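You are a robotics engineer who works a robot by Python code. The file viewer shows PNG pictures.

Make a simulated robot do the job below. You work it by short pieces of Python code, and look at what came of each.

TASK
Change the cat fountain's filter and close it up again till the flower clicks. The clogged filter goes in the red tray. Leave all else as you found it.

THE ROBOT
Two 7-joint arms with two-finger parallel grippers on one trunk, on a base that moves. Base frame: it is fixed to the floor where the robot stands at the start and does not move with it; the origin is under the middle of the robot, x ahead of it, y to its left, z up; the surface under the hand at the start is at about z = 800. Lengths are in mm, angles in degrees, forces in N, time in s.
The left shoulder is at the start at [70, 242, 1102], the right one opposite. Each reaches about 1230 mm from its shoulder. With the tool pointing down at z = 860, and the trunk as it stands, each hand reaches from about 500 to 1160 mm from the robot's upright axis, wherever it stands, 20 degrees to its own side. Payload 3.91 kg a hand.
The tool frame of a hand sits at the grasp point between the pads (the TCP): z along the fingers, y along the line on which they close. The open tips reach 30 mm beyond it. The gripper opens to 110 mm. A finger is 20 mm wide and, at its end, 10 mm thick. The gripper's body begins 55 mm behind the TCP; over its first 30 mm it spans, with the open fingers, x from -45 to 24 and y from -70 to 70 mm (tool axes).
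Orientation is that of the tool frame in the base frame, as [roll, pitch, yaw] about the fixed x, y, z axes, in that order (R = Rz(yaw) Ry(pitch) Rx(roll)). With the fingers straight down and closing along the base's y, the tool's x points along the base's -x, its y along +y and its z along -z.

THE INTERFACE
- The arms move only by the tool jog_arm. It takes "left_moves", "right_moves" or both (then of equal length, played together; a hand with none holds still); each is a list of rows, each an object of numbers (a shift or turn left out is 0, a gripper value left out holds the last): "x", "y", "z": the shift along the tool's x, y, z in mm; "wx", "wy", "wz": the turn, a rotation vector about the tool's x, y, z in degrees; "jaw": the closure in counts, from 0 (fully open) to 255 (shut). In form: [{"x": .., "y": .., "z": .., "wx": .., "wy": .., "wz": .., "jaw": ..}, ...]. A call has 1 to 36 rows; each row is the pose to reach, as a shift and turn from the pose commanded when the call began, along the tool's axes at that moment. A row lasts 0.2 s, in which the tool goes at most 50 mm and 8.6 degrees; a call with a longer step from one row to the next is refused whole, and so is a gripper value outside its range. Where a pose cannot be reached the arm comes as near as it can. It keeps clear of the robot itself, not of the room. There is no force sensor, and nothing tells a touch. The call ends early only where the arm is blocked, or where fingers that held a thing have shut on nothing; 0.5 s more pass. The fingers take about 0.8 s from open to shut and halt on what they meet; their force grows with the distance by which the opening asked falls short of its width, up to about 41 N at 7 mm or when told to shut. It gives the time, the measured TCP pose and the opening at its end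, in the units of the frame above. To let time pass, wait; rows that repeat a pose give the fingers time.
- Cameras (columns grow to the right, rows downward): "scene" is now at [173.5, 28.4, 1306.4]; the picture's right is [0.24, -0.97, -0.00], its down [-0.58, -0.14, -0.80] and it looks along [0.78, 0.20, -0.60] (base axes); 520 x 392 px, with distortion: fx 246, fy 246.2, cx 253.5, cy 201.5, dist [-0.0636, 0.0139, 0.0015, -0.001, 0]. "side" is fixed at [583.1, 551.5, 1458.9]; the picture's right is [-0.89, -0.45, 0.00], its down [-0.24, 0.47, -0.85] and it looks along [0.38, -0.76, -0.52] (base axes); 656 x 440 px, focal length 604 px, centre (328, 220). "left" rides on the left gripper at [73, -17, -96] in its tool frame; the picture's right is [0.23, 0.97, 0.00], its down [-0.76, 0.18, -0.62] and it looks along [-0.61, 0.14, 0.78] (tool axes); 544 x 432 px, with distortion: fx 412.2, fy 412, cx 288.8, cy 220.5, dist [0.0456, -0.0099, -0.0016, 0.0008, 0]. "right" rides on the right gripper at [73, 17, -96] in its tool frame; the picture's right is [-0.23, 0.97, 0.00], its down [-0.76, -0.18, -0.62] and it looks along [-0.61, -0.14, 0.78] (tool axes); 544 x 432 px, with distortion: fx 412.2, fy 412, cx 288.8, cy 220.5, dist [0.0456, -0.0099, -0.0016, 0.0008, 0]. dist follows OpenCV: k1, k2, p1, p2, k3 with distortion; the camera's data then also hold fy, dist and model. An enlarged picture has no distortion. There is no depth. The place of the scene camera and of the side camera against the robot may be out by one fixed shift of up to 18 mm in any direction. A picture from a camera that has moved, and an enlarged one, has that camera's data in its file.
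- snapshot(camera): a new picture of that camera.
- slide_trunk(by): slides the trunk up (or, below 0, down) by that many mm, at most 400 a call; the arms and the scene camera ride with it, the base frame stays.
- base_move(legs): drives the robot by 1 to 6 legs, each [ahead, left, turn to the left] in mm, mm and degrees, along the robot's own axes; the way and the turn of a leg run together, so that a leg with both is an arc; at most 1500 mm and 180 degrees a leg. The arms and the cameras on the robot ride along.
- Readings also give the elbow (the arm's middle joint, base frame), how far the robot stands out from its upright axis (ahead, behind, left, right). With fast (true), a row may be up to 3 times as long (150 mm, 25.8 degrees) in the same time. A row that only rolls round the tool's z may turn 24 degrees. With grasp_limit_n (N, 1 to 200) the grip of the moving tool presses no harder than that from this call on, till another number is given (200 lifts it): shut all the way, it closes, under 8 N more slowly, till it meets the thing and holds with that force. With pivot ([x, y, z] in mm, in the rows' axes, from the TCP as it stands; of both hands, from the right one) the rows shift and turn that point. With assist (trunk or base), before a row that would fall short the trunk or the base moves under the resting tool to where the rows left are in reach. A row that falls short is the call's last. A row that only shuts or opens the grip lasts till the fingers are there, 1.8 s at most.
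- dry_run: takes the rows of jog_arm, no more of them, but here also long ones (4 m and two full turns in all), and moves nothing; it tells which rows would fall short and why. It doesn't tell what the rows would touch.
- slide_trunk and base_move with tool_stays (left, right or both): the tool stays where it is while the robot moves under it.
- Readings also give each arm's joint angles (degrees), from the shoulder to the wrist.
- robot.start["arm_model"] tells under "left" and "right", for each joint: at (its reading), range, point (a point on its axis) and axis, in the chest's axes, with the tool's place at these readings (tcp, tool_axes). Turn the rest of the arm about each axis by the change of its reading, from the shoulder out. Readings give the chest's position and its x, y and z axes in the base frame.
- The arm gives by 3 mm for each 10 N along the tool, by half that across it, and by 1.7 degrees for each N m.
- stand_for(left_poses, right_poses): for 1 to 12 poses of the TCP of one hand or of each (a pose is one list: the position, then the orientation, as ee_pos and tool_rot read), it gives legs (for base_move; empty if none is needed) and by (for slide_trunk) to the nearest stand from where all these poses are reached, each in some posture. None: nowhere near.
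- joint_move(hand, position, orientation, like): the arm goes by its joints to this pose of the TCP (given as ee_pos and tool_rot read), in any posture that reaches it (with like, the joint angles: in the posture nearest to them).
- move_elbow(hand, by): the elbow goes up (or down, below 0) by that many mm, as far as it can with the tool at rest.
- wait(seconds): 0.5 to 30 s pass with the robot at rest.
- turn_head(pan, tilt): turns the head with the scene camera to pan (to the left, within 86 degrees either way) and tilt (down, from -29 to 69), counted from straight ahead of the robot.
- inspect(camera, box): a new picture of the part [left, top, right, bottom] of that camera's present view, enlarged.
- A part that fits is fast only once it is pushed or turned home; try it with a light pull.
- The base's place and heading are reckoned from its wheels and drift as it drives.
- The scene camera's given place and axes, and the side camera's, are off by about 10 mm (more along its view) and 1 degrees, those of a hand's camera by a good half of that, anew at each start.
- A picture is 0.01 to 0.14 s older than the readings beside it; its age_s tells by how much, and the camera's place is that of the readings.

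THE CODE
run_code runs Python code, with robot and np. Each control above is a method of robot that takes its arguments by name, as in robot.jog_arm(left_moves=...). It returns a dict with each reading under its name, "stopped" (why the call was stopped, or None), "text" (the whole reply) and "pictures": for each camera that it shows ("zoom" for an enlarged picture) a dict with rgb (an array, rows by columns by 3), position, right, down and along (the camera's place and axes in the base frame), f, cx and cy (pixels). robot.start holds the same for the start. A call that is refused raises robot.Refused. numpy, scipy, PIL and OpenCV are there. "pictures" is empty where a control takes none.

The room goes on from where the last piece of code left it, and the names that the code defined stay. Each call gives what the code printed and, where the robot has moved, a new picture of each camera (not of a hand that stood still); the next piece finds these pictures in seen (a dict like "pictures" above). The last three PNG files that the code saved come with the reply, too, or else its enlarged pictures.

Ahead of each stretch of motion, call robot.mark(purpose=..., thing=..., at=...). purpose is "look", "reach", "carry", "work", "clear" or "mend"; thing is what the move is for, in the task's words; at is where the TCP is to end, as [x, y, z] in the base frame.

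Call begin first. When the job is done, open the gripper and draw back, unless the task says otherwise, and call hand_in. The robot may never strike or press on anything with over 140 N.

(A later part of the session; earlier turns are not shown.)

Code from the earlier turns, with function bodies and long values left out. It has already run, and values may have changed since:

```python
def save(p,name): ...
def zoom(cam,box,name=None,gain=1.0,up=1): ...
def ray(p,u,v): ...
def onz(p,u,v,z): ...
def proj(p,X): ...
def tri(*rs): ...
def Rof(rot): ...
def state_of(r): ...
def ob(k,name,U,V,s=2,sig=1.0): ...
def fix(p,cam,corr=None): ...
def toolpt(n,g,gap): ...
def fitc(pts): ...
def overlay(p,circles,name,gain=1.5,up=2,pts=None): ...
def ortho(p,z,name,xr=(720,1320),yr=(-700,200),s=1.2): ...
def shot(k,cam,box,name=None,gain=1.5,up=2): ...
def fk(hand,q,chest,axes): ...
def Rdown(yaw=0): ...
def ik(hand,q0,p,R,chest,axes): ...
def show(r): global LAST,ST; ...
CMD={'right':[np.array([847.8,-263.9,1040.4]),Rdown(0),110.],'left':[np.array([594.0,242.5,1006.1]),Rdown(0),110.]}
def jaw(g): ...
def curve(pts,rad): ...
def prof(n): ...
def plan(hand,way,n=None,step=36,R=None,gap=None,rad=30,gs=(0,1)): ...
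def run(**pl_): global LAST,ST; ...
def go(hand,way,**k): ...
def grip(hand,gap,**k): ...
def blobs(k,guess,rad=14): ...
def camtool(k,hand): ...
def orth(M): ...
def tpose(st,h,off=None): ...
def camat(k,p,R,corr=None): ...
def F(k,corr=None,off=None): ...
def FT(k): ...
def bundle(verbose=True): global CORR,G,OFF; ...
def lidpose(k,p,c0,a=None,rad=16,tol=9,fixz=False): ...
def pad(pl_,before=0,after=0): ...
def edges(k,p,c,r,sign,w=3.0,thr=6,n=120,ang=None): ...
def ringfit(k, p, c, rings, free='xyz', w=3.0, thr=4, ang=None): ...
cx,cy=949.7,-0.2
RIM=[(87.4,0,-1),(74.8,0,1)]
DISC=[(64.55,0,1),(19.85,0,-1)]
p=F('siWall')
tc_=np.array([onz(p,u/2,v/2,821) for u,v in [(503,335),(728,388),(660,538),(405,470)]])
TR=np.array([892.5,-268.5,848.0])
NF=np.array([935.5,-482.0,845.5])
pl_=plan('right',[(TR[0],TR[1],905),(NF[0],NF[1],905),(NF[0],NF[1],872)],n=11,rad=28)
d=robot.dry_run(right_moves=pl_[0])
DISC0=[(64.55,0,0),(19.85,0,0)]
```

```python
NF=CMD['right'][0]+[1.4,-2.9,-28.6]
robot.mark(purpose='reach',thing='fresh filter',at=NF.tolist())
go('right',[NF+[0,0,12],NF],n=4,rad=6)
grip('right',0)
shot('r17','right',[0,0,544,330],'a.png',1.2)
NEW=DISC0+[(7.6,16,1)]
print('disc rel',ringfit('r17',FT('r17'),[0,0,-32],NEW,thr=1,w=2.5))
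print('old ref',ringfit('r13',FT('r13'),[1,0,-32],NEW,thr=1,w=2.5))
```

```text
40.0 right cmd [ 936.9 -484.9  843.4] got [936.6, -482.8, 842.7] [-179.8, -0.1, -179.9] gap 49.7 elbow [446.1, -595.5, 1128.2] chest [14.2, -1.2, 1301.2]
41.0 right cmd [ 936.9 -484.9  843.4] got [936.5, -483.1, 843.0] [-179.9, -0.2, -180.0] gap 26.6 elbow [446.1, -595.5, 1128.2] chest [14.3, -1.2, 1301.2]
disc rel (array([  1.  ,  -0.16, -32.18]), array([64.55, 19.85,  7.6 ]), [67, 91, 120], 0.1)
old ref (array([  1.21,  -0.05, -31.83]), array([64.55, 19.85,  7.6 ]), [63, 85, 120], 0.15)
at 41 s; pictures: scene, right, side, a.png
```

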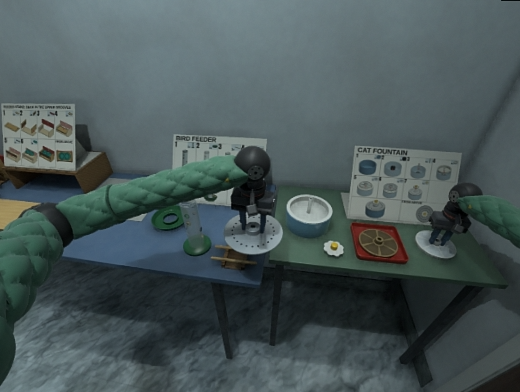

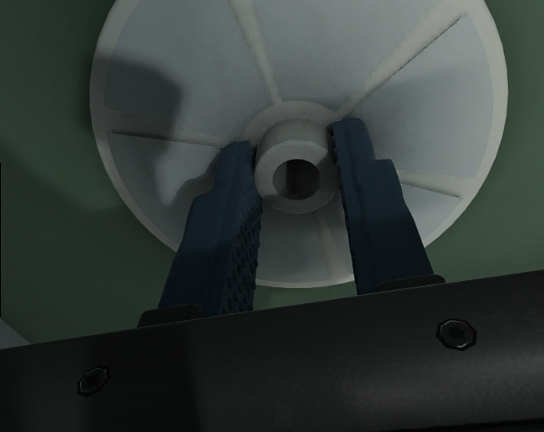

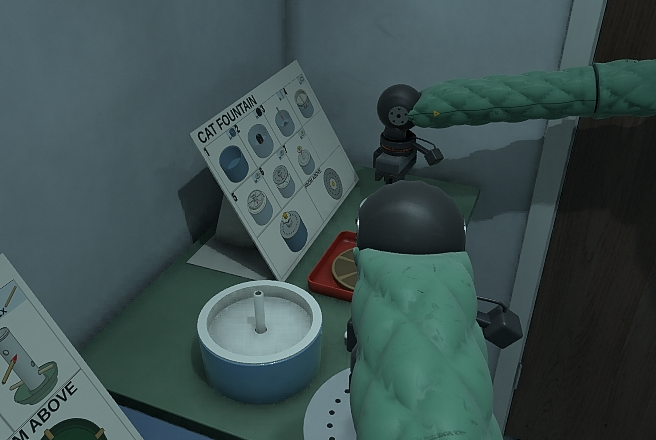

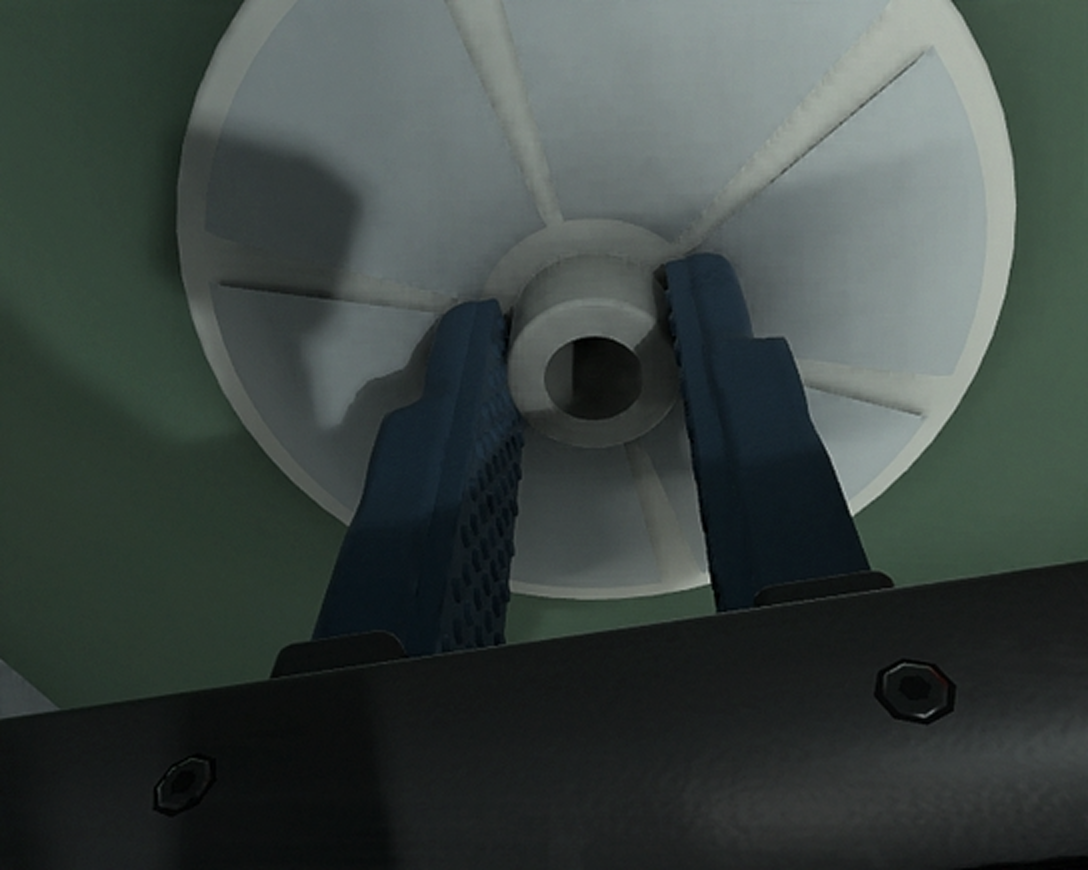

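```python
robot.mark(purpose='carry',thing='fresh filter',at=[948.7,-.2,905])
go('right',[(NF[0]-2,NF[1]+2,915),(940,-130,1003),(948.4,-.2,1003),(948.4,-.2,979)],n=20,rad=40)
def chk(tag,z):
    shot('r'+tag,'right',[0,0,544,330],'a.png',1.2); shot('si'+tag,'side',[180,235,335,380],'b.png',1.6); shot('sc'+tag,'scene',[275,175,355,235],'c.png',1.6)
    print('disc rel',ringfit('r'+tag,FT('r'+tag),[1,0,-32.2],NEW,thr=1,w=2.5))
    print('disc side',ringfit('si'+tag,F('si'+tag),[cx,cy,z-32.2],DISC0,'xyz',thr=1,w=2.5))
    print('rim side',ringfit('si'+tag,F('si'+tag),[cx,cy,882.8],RIM,'xy'))
    print('disc scene',ringfit('sc'+tag,F('sc'+tag),[cx,cy,z-32.2],DISC0,'xyz',thr=1,w=2.5))
    print('rim scene',ringfit('sc'+tag,F('sc'+tag),[cx,cy,882.8],RIM,'xy'))
chk('18',979)
```

```text
46.0 right cmd [948.4  -0.2 979. ] got [949.8, 0.9, 979.9] [-179.9, 0.2, 180.0] gap 26.6 elbow [580.9, -351.5, 1156.6] chest [15.5, 3.4, 1301.4]
disc rel (array([  1.02,  -0.14, -32.16]), array([64.55, 19.85,  7.6 ]), [66, 73, 120], 0.09)
disc side (array([949.24,   1.69, 948.5 ]), array([64.55, 19.85]), [94, 46], 0.16)
rim side (array([949.72,  -0.34, 882.8 ]), array([87.4, 74.8]), [83, 78], 0.09)
disc scene (array([946.53,   0.45, 950.5 ]), array([64.55, 19.85]), [100, 53], 0.21)
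rim scene (array([950.2 ,  -0.43, 882.8 ]), array([87.4, 74.8]), [88, 80], 0.09)
at 46 s; pictures: scene, right, side, a.png, b.png, c.png
```

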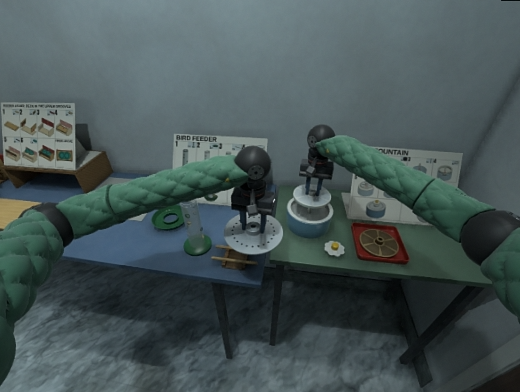

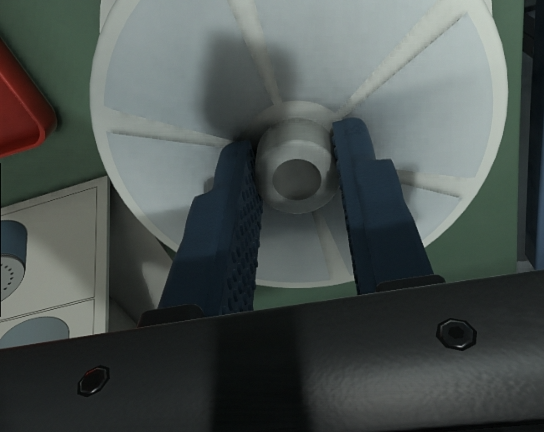

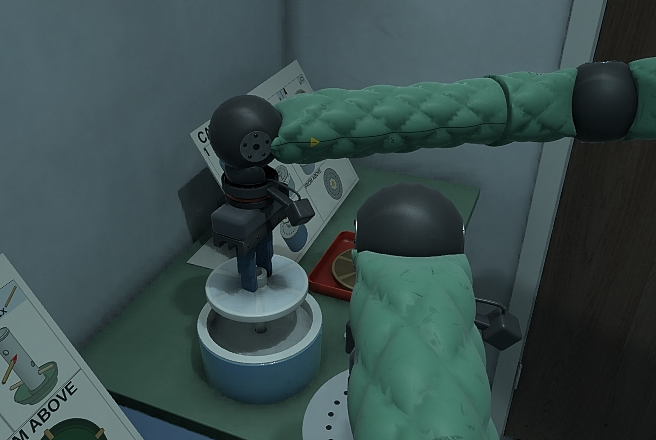

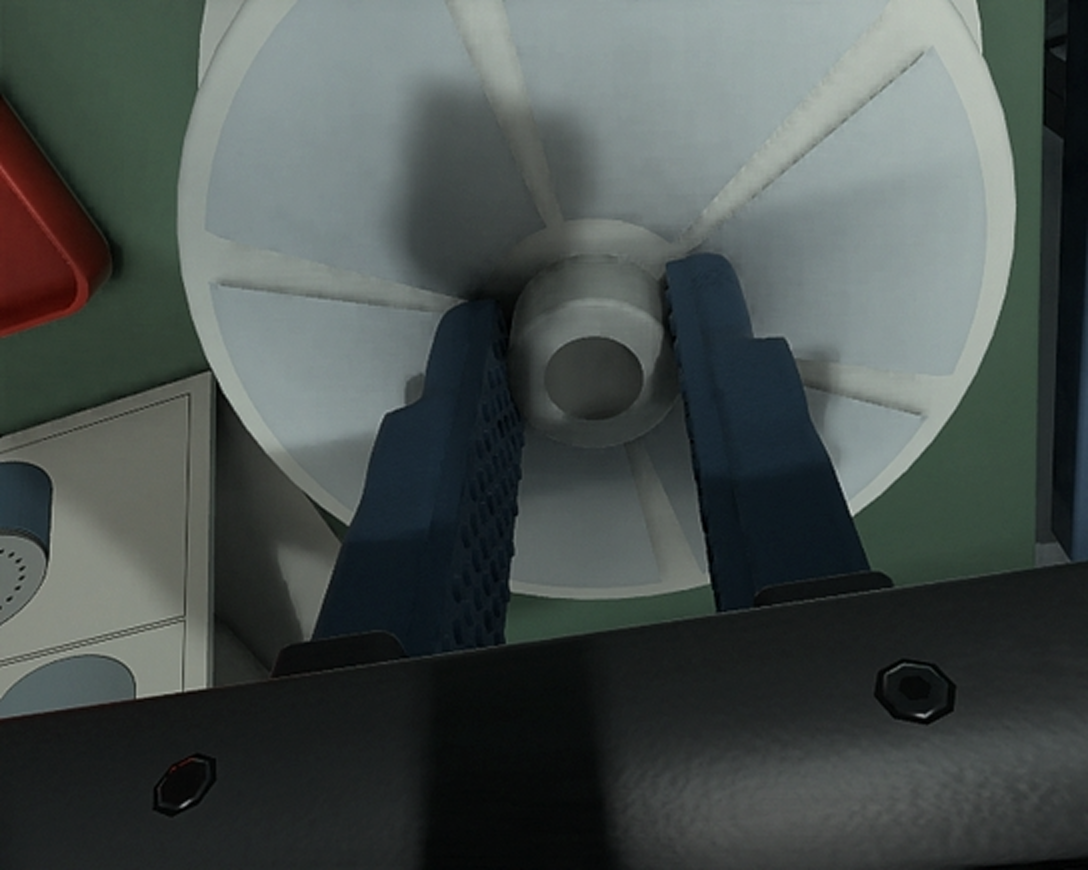

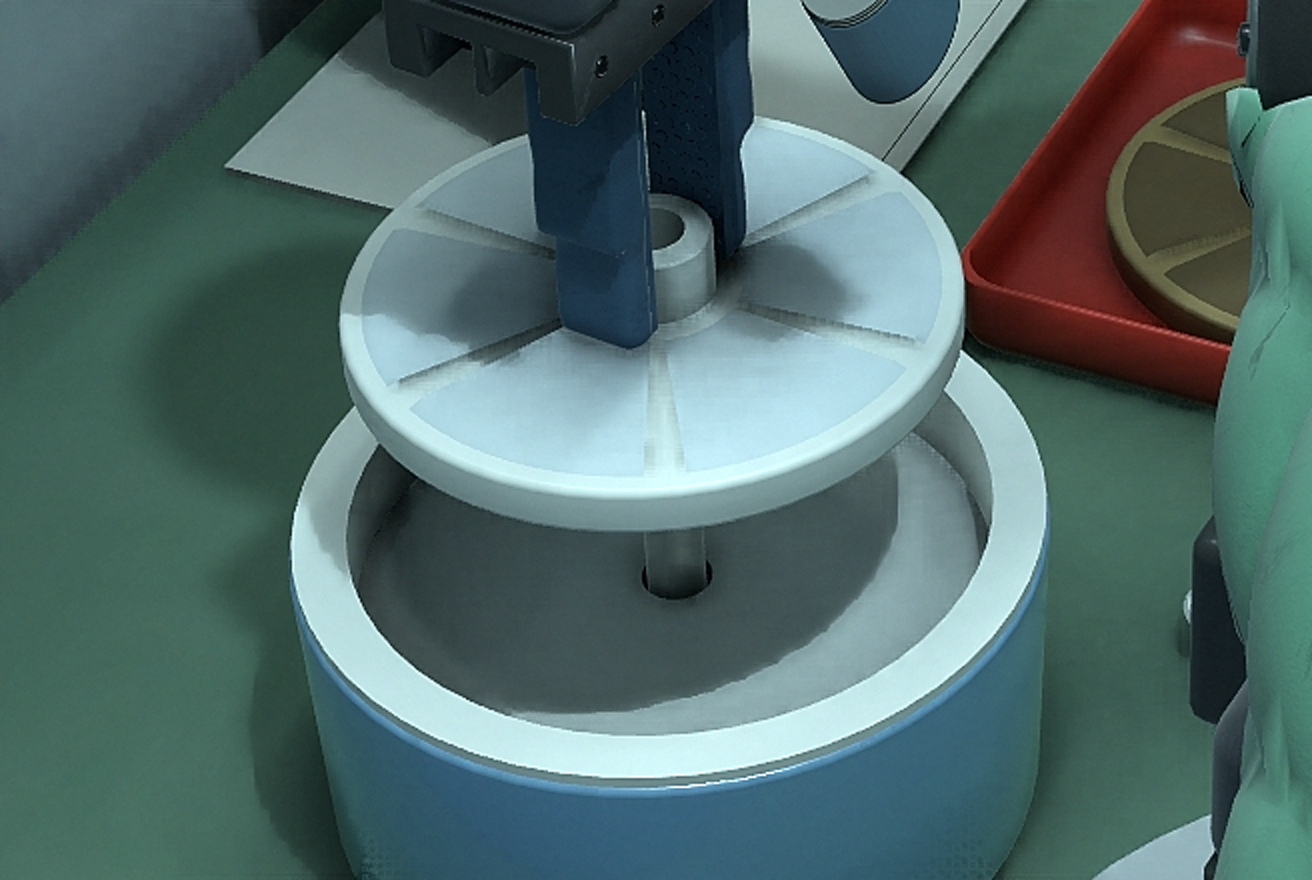

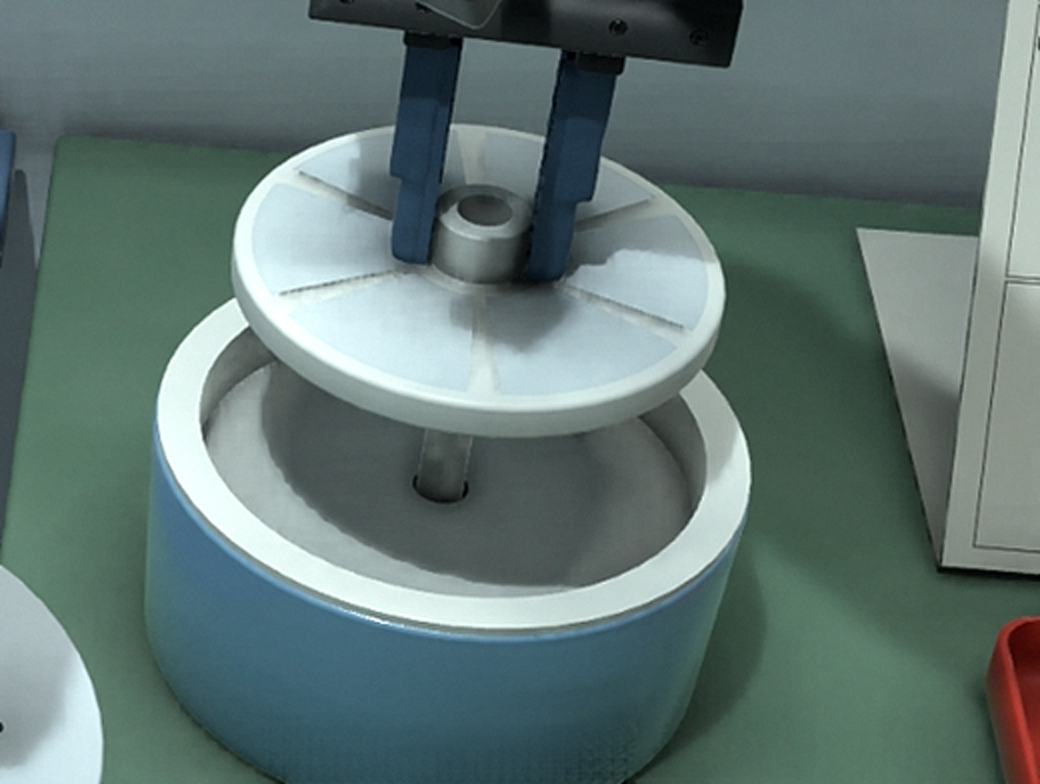

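```python
def two(ks,cs,refs,ref):
    rs=[]
    for k,c,rf in zip(ks,cs,refs):
        o=np.array(F(k)['position']); d=np.array(c)-o; rs.append((o+np.array(ref)-np.array(rf),d/np.linalg.norm(d)))
    return tri(*rs)
print(two(['si18','sc18'],[[949.24,1.69,948.5],[946.53,.45,950.5]],[[949.72,-.34,882.8],[950.2,-.43,882.8]],[949.72,-.34,882.8]))
# cross-check with the hand camera: sheet corner A seen now and when the old filter was gripped
p=FT('r18'); print('rim from hand cam',[onz(p,u/2,v/2,882.8-979.5) for u,v in [(201,40),(981,30)]])
print(ringfit('r18',p,[0,-.7,882.8-979.8],[(87.4,0,-1)],'xy',w=2,ang=[(85,115),(250,275)]))
```

```text
(array([950.17,   0.42, 947.46]), [0.1, 0.1])
rim from hand cam [array([-48.59, -72.84, -96.7 ]), array([-13.77,  85.26, -96.7 ])]
(array([ 15.31,   3.11, -97.  ]), array([87.4]), [4], 0.34)
at 46 s; pictures: none, as the robot has not moved
```

```python
CMD['right'][0]=np.array([949.15,0.5,979.6])
robot.mark(purpose='carry',thing='fresh filter',at=[948.8,-.15,904.5])
r=go('right',[(948.8,-.15,976),(948.8,-.15,963)],n=4,rad=1)
shot('si19','side',[180,235,335,380]); shot('r19','right',[0,0,544,330])
a=ringfit('r19',FT('r19'),[1,0,-32.2],NEW,thr=1,w=2.5); print(a)
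if r['right_ee_pos'][2]<965.5 and abs(a[0][2]+32.2)<.6 and not r['stopped']:
    go('right',[(949.0,-.15,904.6)],n=7)
    chk('20',905); print('rim rel',ringfit('r20',FT('r20'),[1,0,883-905],RIM))
```

```text
47.2 right cmd [948.8   -0.15 963.  ] got [949.0, 0.8, 962.4] [-179.8, 0.2, 180.0] gap 26.6 elbow [581.2, -352.4, 1149.9] chest [15.4, 3.5, 1301.4]
(array([  1.02,  -0.14, -32.16]), array([64.55, 19.85,  7.6 ]), [67, 78, 120], 0.1)
48.9 right cmd [949.    -0.15 904.6 ] got [948.1, 1.4, 904.2] [-179.9, 0.1, 180.0] gap 26.6 elbow [570.1, -343.7, 1123.6] chest [15.7, 2.6, 1301.5]
disc rel (array([  0.94,  -0.16, -32.17]), array([64.55, 19.85,  7.6 ]), [65, 62, 74], 0.18)
disc side (array([941.05,  13.  , 886.21]), array([64.55, 19.85]), [60, 57], 0.3)
rim side (array([949.69,  -0.4 , 882.8 ]), array([87.4, 74.8]), [100, 105], 0.1)
disc scene (array([946.39,  -0.33, 875.65]), array([64.55, 19.85]), [83, 59], 0.25)
rim scene (array([950.2 ,  -0.32, 882.8 ]), array([87.4, 74.8]), [105, 111], 0.19)
rim rel (array([  1.91,  -0.21, -22.62]), array([87.4, 74.8]), [36, 51], 0.04)
at 49 s; pictures: scene, right, side, a.png, b.png, c.png
```

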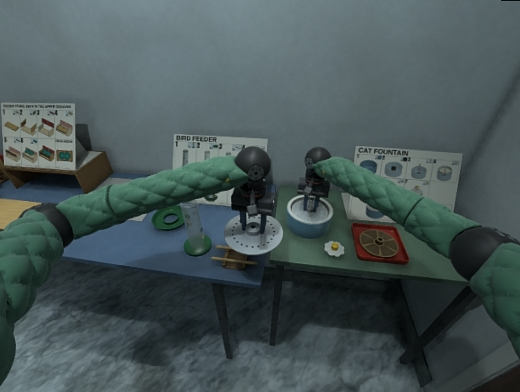

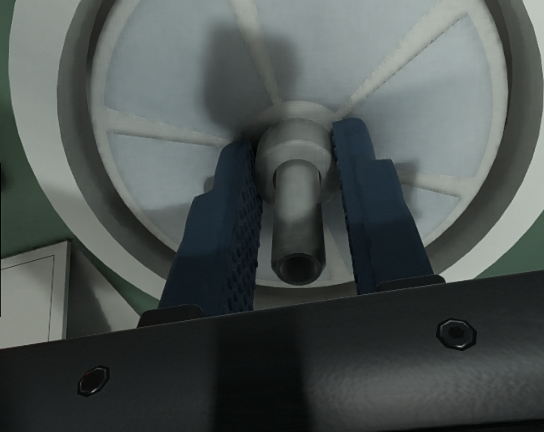

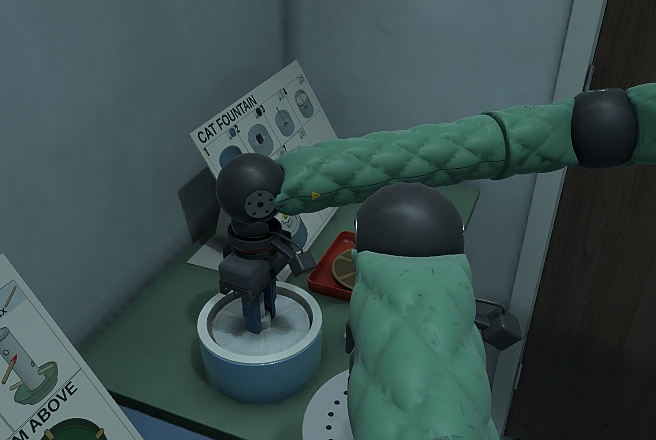

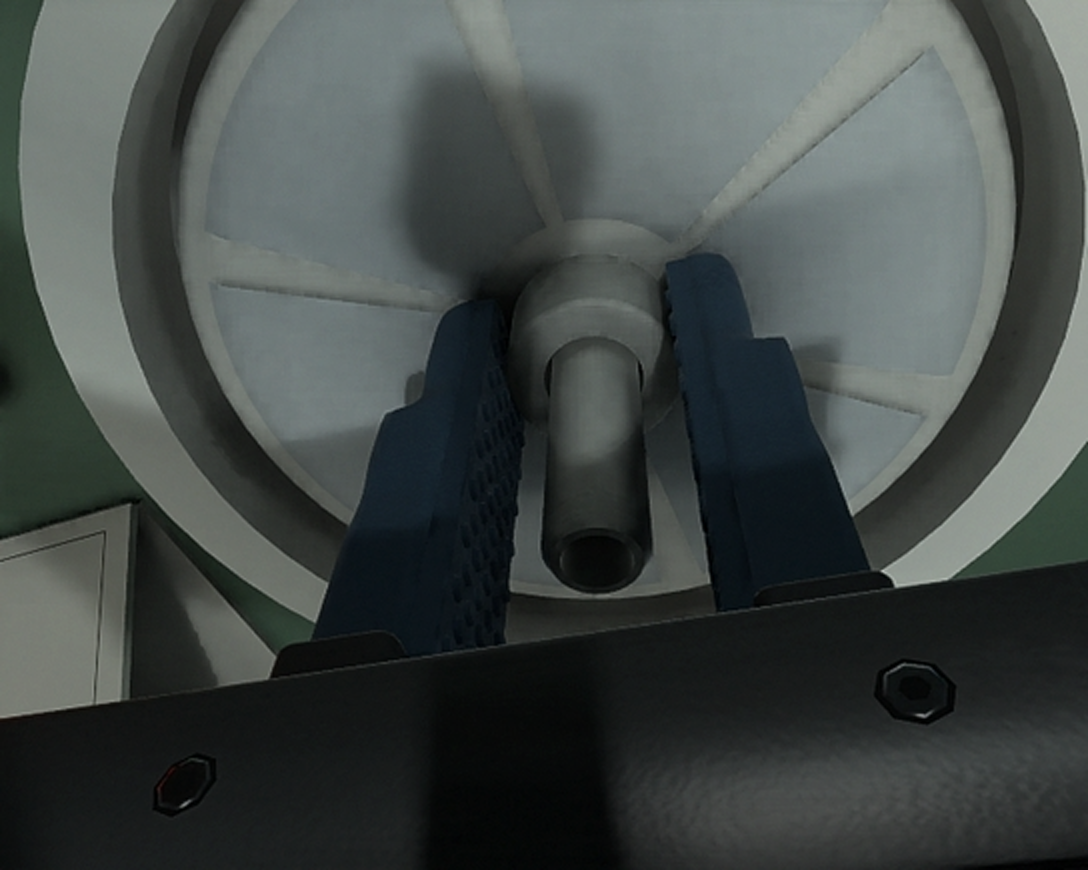

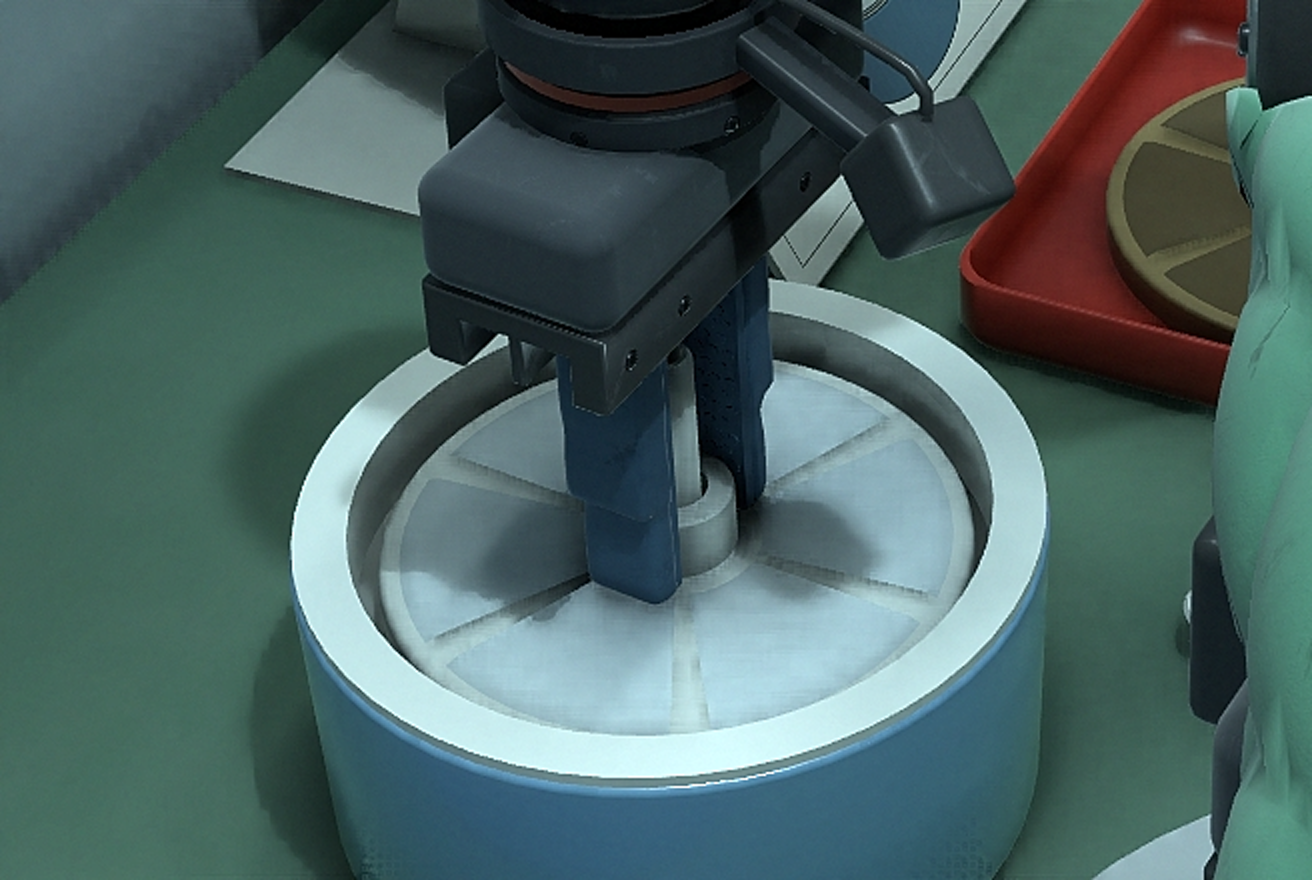

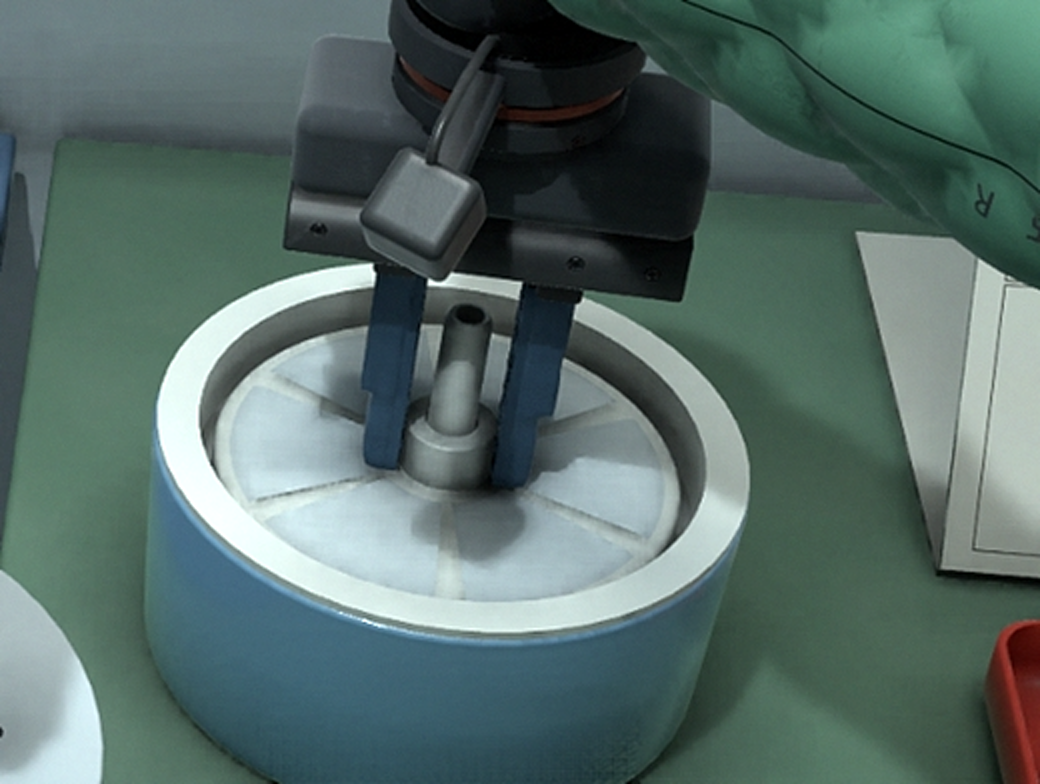

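```python
robot.mark(purpose='work',thing='fresh filter',at=[949.5,-.15,903])
go('right',[(949.6,-.15,902.8)],n=1)
robot.mark(purpose='clear',thing='fresh filter',at=[949.5,-.15,903])
grip('right',48)
shot('r21','right',[0,0,544,330],'a.png',1.3)
print('disc rel',ringfit('r21',FT('r21'),[1,0,-31.5],DISC0,thr=1,w=2.)); print('rim rel',ringfit('r21',FT('r21'),[1,0,-21.5],RIM))
shot('l21','left',[20,0,530,330]); print('lid rel',lidpose('l21',FT('l21'),[-.7,0,-34],rad=22,tol=14))
```

```text
49.3 right cmd [949.6   -0.15 902.8 ] got [948.4, 1.4, 904.1] [180.0, -0.1, -180.0] gap 26.6 elbow [568.9, -344.4, 1122.7] chest [15.4, 2.7, 1302.1]
49.9 right cmd [949.6   -0.15 902.8 ] got [949.1, -0.8, 903.1] [180.0, -0.1, -180.0] gap 47.8 elbow [571.7, -340.4, 1122.7] chest [15.3, 2.5, 1302.0]
disc rel (array([  0.55,   1.01, -31.55]), array([64.55, 19.85]), [62, 71], 0.06)
rim rel (array([  1.03,   0.31, -21.55]), array([87.4, 74.8]), [31, 41], 0.05)
lid rel (array([ -0.71,  -0.12, -33.93,  11.84]), 11, 0.2)
at 50 s; pictures: scene, right, side, a.png
```

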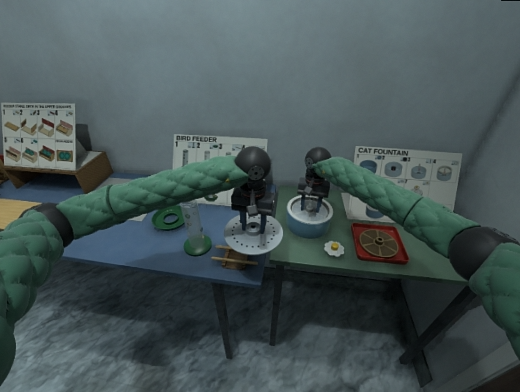

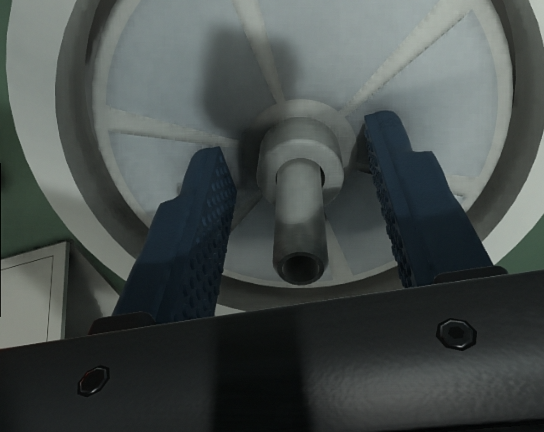

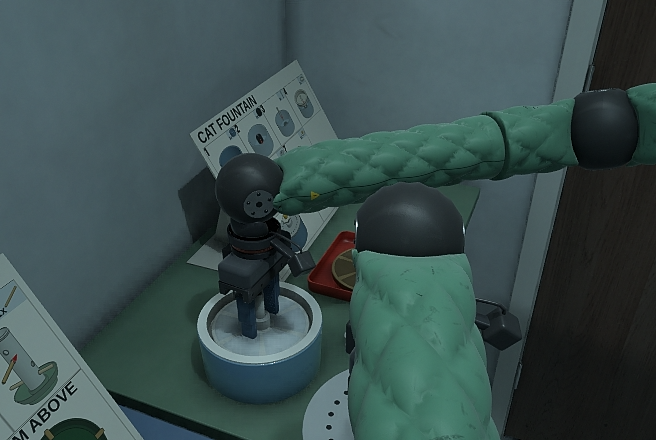

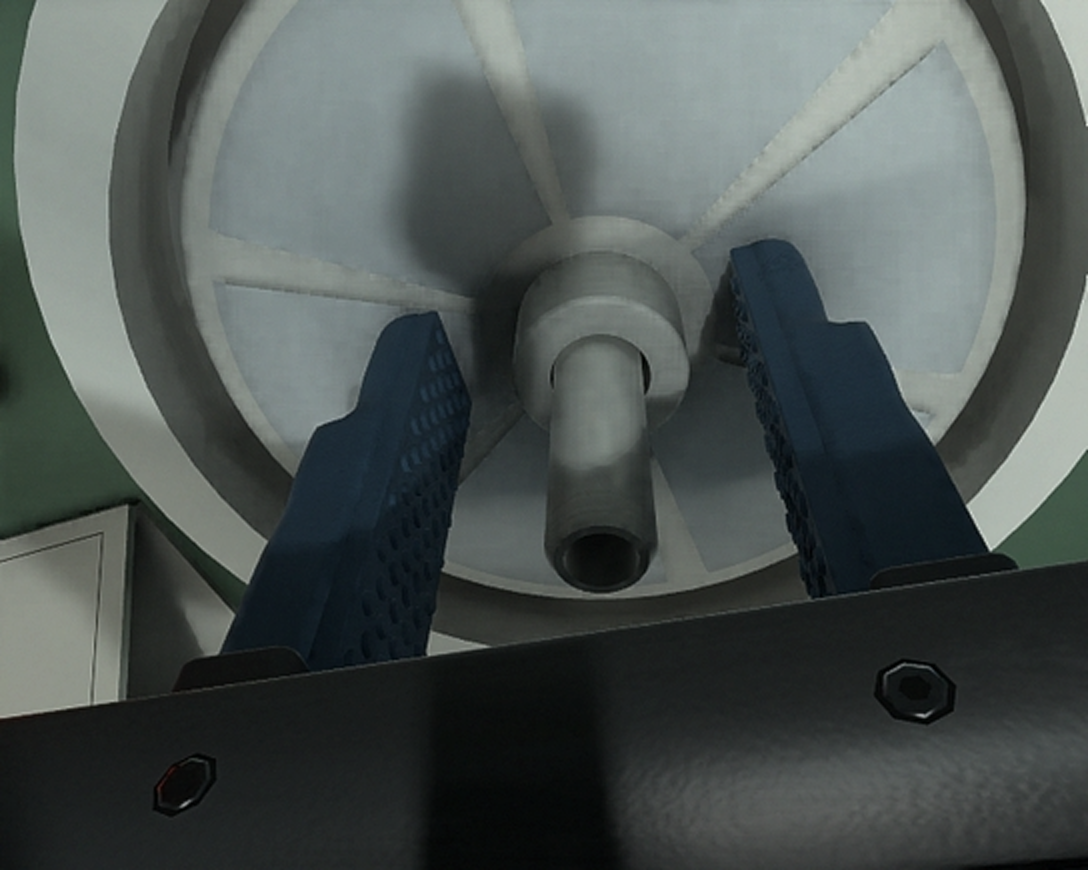

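```python
robot.mark(purpose='carry',thing='fountain lid',at=[950.4,-.2,919.5])
run(right=pad(plan('right',[(949.6,-.15,998),(830,-205,965)],n=13,rad=24),0,6),left=pad(plan('left',[(950.6,-.1,1002),(950.6,-.1,956)],n=14,rad=22),5,0))
def chkl(tag,z):
    shot('l'+tag,'left',[20,0,530,330],'a.png',1.5); shot('si'+tag,'side',[180,250,335,380],'b.png',1.6); shot('sc'+tag,'scene',[275,180,355,240],'c.png',1.6)
    print('lid rel',lidpose('l'+tag,FT('l'+tag),[-.7,0,-34],rad=22,tol=14))
    A=lidpose('si'+tag,F('si'+tag),[cx,cy,z-33.9],a=11.9,rad=12,tol=8); B=lidpose('sc'+tag,F('sc'+tag),[cx,cy,z-33.9],a=11.9,rad=9,tol=7)
    print(A,B); print(two(['si'+tag,'sc'+tag],[A[0][:3],B[0][:3]],[[949.7,-.35,882.8],[950.2,-.37,882.8]],[949.7,-.35,882.8]))
    print('rim scene',ringfit('sc'+tag,F('sc'+tag),[cx,cy,882.8],RIM,'xy',ang=[(110,250)]))
chkl('22',956)
```

```text
54.8 left cmd [950.6  -0.1 956. ] got [952.0, 0.5, 955.1] [180.0, 0.1, 179.9] gap 44.5 elbow [575.5, 345.2, 1135.8] chest [14.0, -2.0, 1301.5]
54.8 right cmd [ 830. -205.  965.] got [829.6, -203.1, 963.7] [180.0, -0.1, -180.0] gap 47.9 elbow [471.8, -565.8, 1136.6] chest [14.0, -2.0, 1301.5]
lid rel (array([ -0.69,  -0.12, -33.92,  11.84]), 12, 0.22)
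(array([951.03,  -0.14, 922.45,  11.9 ]), 8, 0.08) (array([948.91,   0.3 , 924.92,  12.  ]), 21, 0.11)
(array([950.76,   0.29, 923.03]), [0.1, 0.1])
rim scene (array([950.2 ,  -0.35, 882.8 ]), array([87.4, 74.8]), [37, 47], 0.06)
at 55 s; pictures: scene, right, left, side, a.png, b.png, c.png
```

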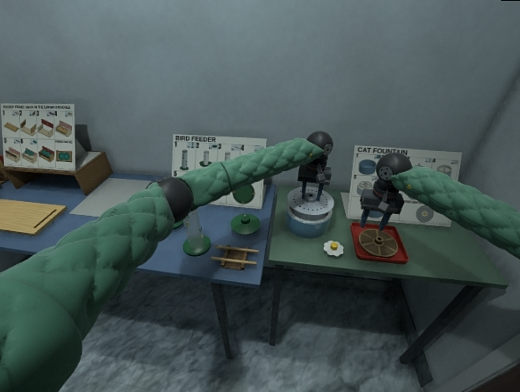

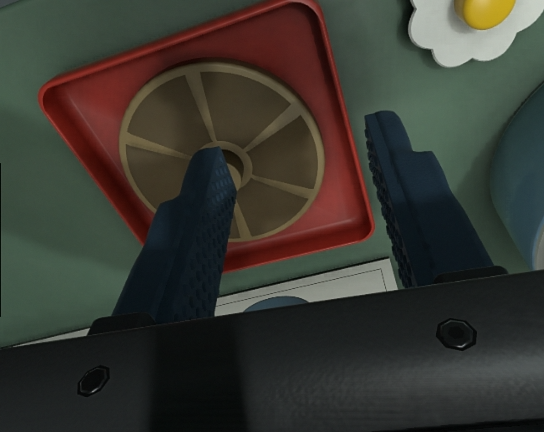

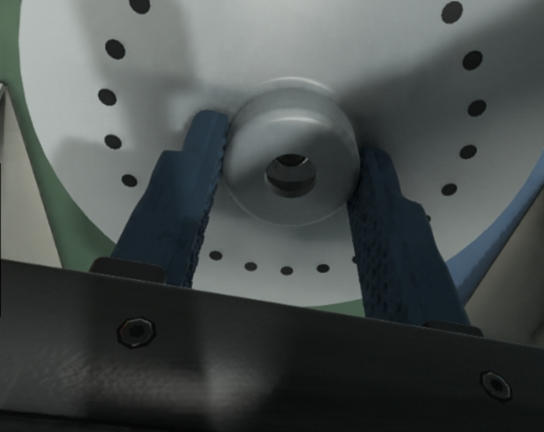

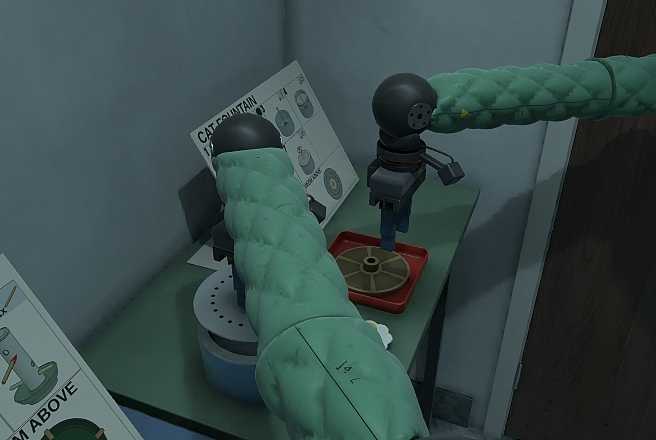

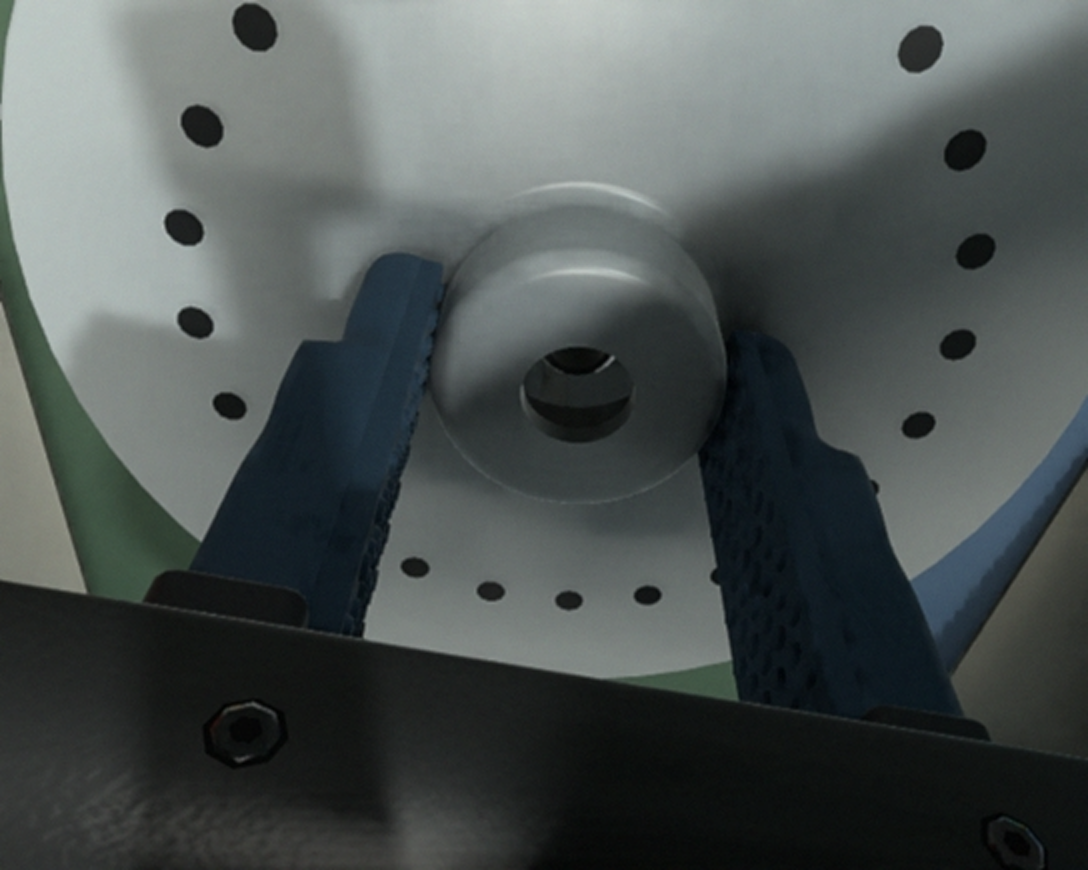

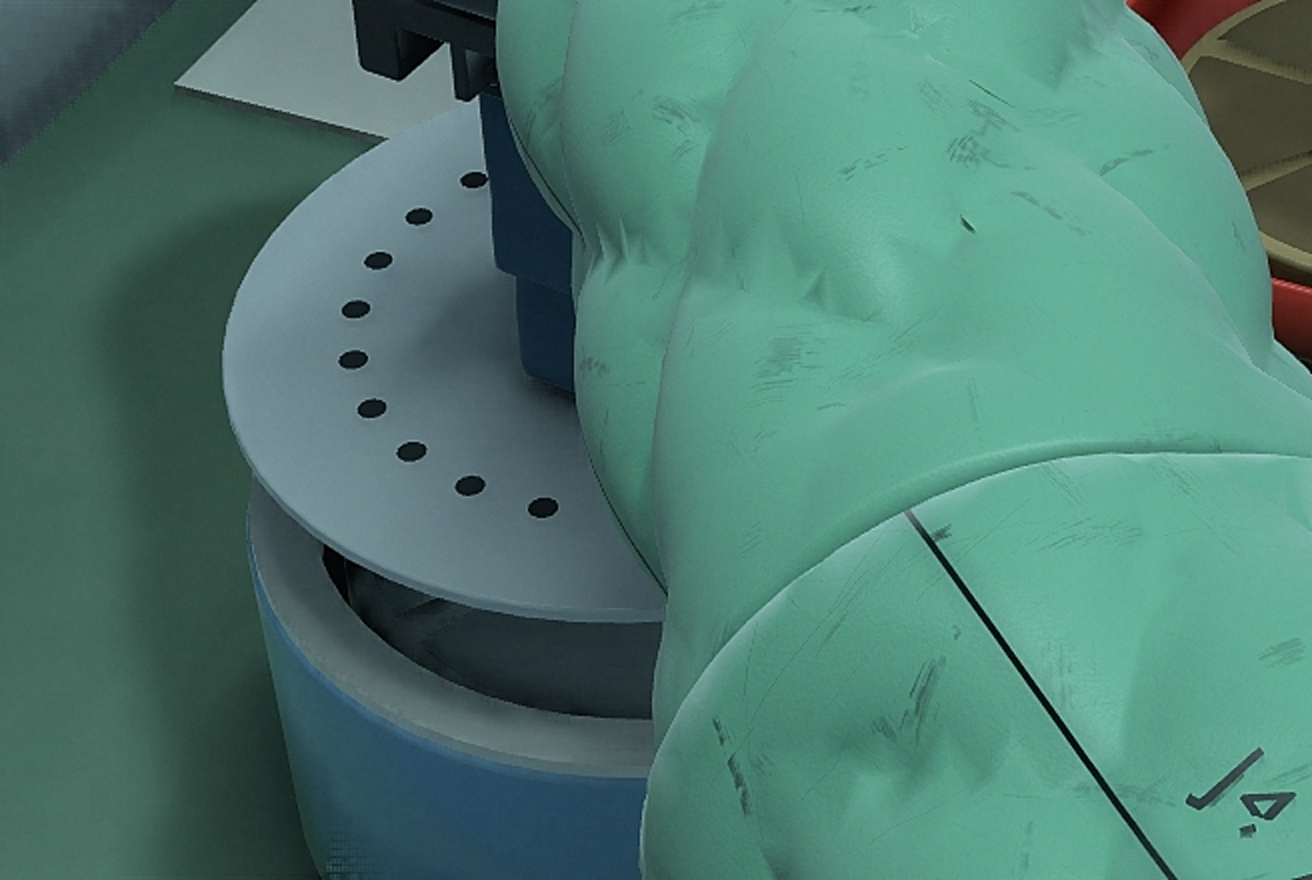

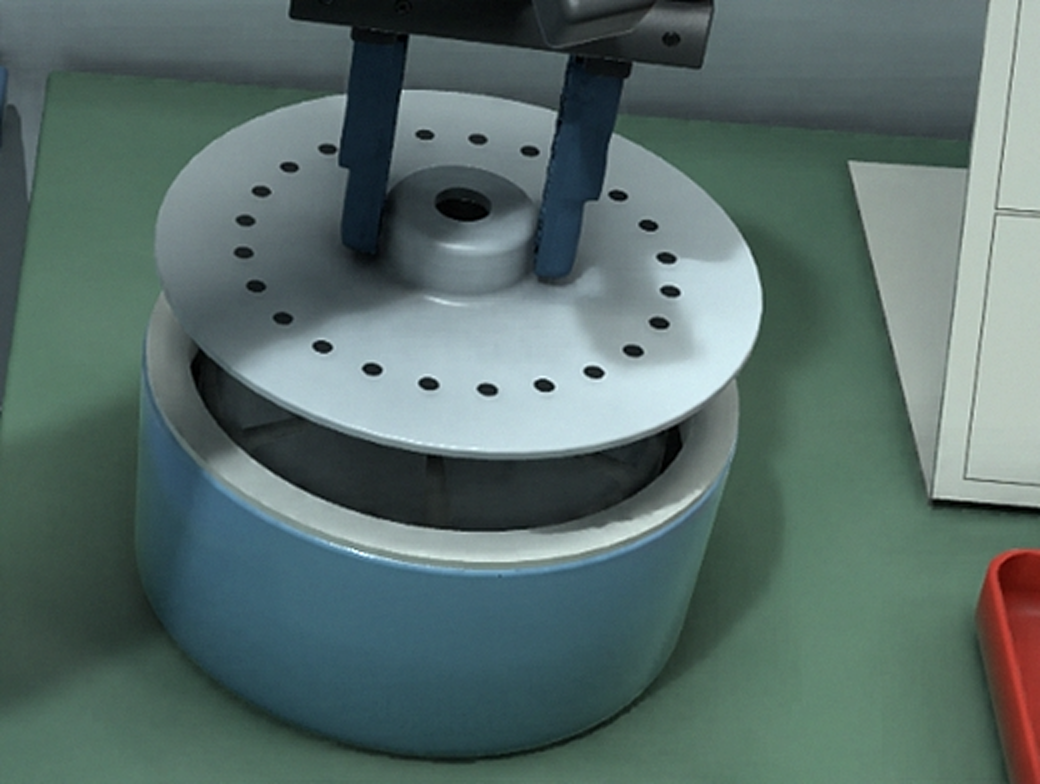

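```python
CMD['left'][0]=np.array([951.45,0.4,956.9])
robot.mark(purpose='carry',thing='fountain lid',at=[950.6,-.1,919.3])
r=go('left',[(950.6,-.1,954),(950.6,-.1,941)],n=4,rad=1)
shot('l23','left',[20,0,530,330]); a=lidpose('l23',FT('l23'),[-.7,0,-34],rad=22,tol=14); print(a)
if r['left_ee_pos'][2]<943.5 and abs(a[0][2]+33.9)<.6 and not r['stopped']:
    go('left',[(950.7,-.1,919.2)],n=4)
    chkl('24',920)
```

```text
55.9 left cmd [950.6  -0.1 941. ] got [949.7, -0.1, 940.6] [180.0, 0.1, 179.9] gap 44.5 elbow [571.5, 345.1, 1125.7] chest [14.0, -2.0, 1301.1]
(array([ -0.69,  -0.11, -33.93,  11.84]), 12, 0.23)
57.1 left cmd [950.7  -0.1 919.2] got [950.6, 0.3, 918.9] [180.0, 0.1, 179.9] gap 44.5 elbow [569.1, 339.5, 1116.6] chest [13.8, -2.1, 1301.1]
lid rel (array([ -0.69,  -0.12, -33.91,  11.84]), 12, 0.24)
(array([949.06,  -0.9 , 885.67,  11.94]), 8, 0.05) (array([947.5 ,  -0.65, 887.83,  12.01]), 20, 0.11)
(array([948.93,  -0.64, 886.13]), [0.2, 0.2])
rim scene (array([952.21,  -0.8 , 882.8 ]), array([87.4, 74.8]), [38, 0], 0.05)
at 57 s; pictures: scene, left, side, a.png, b.png, c.png
```

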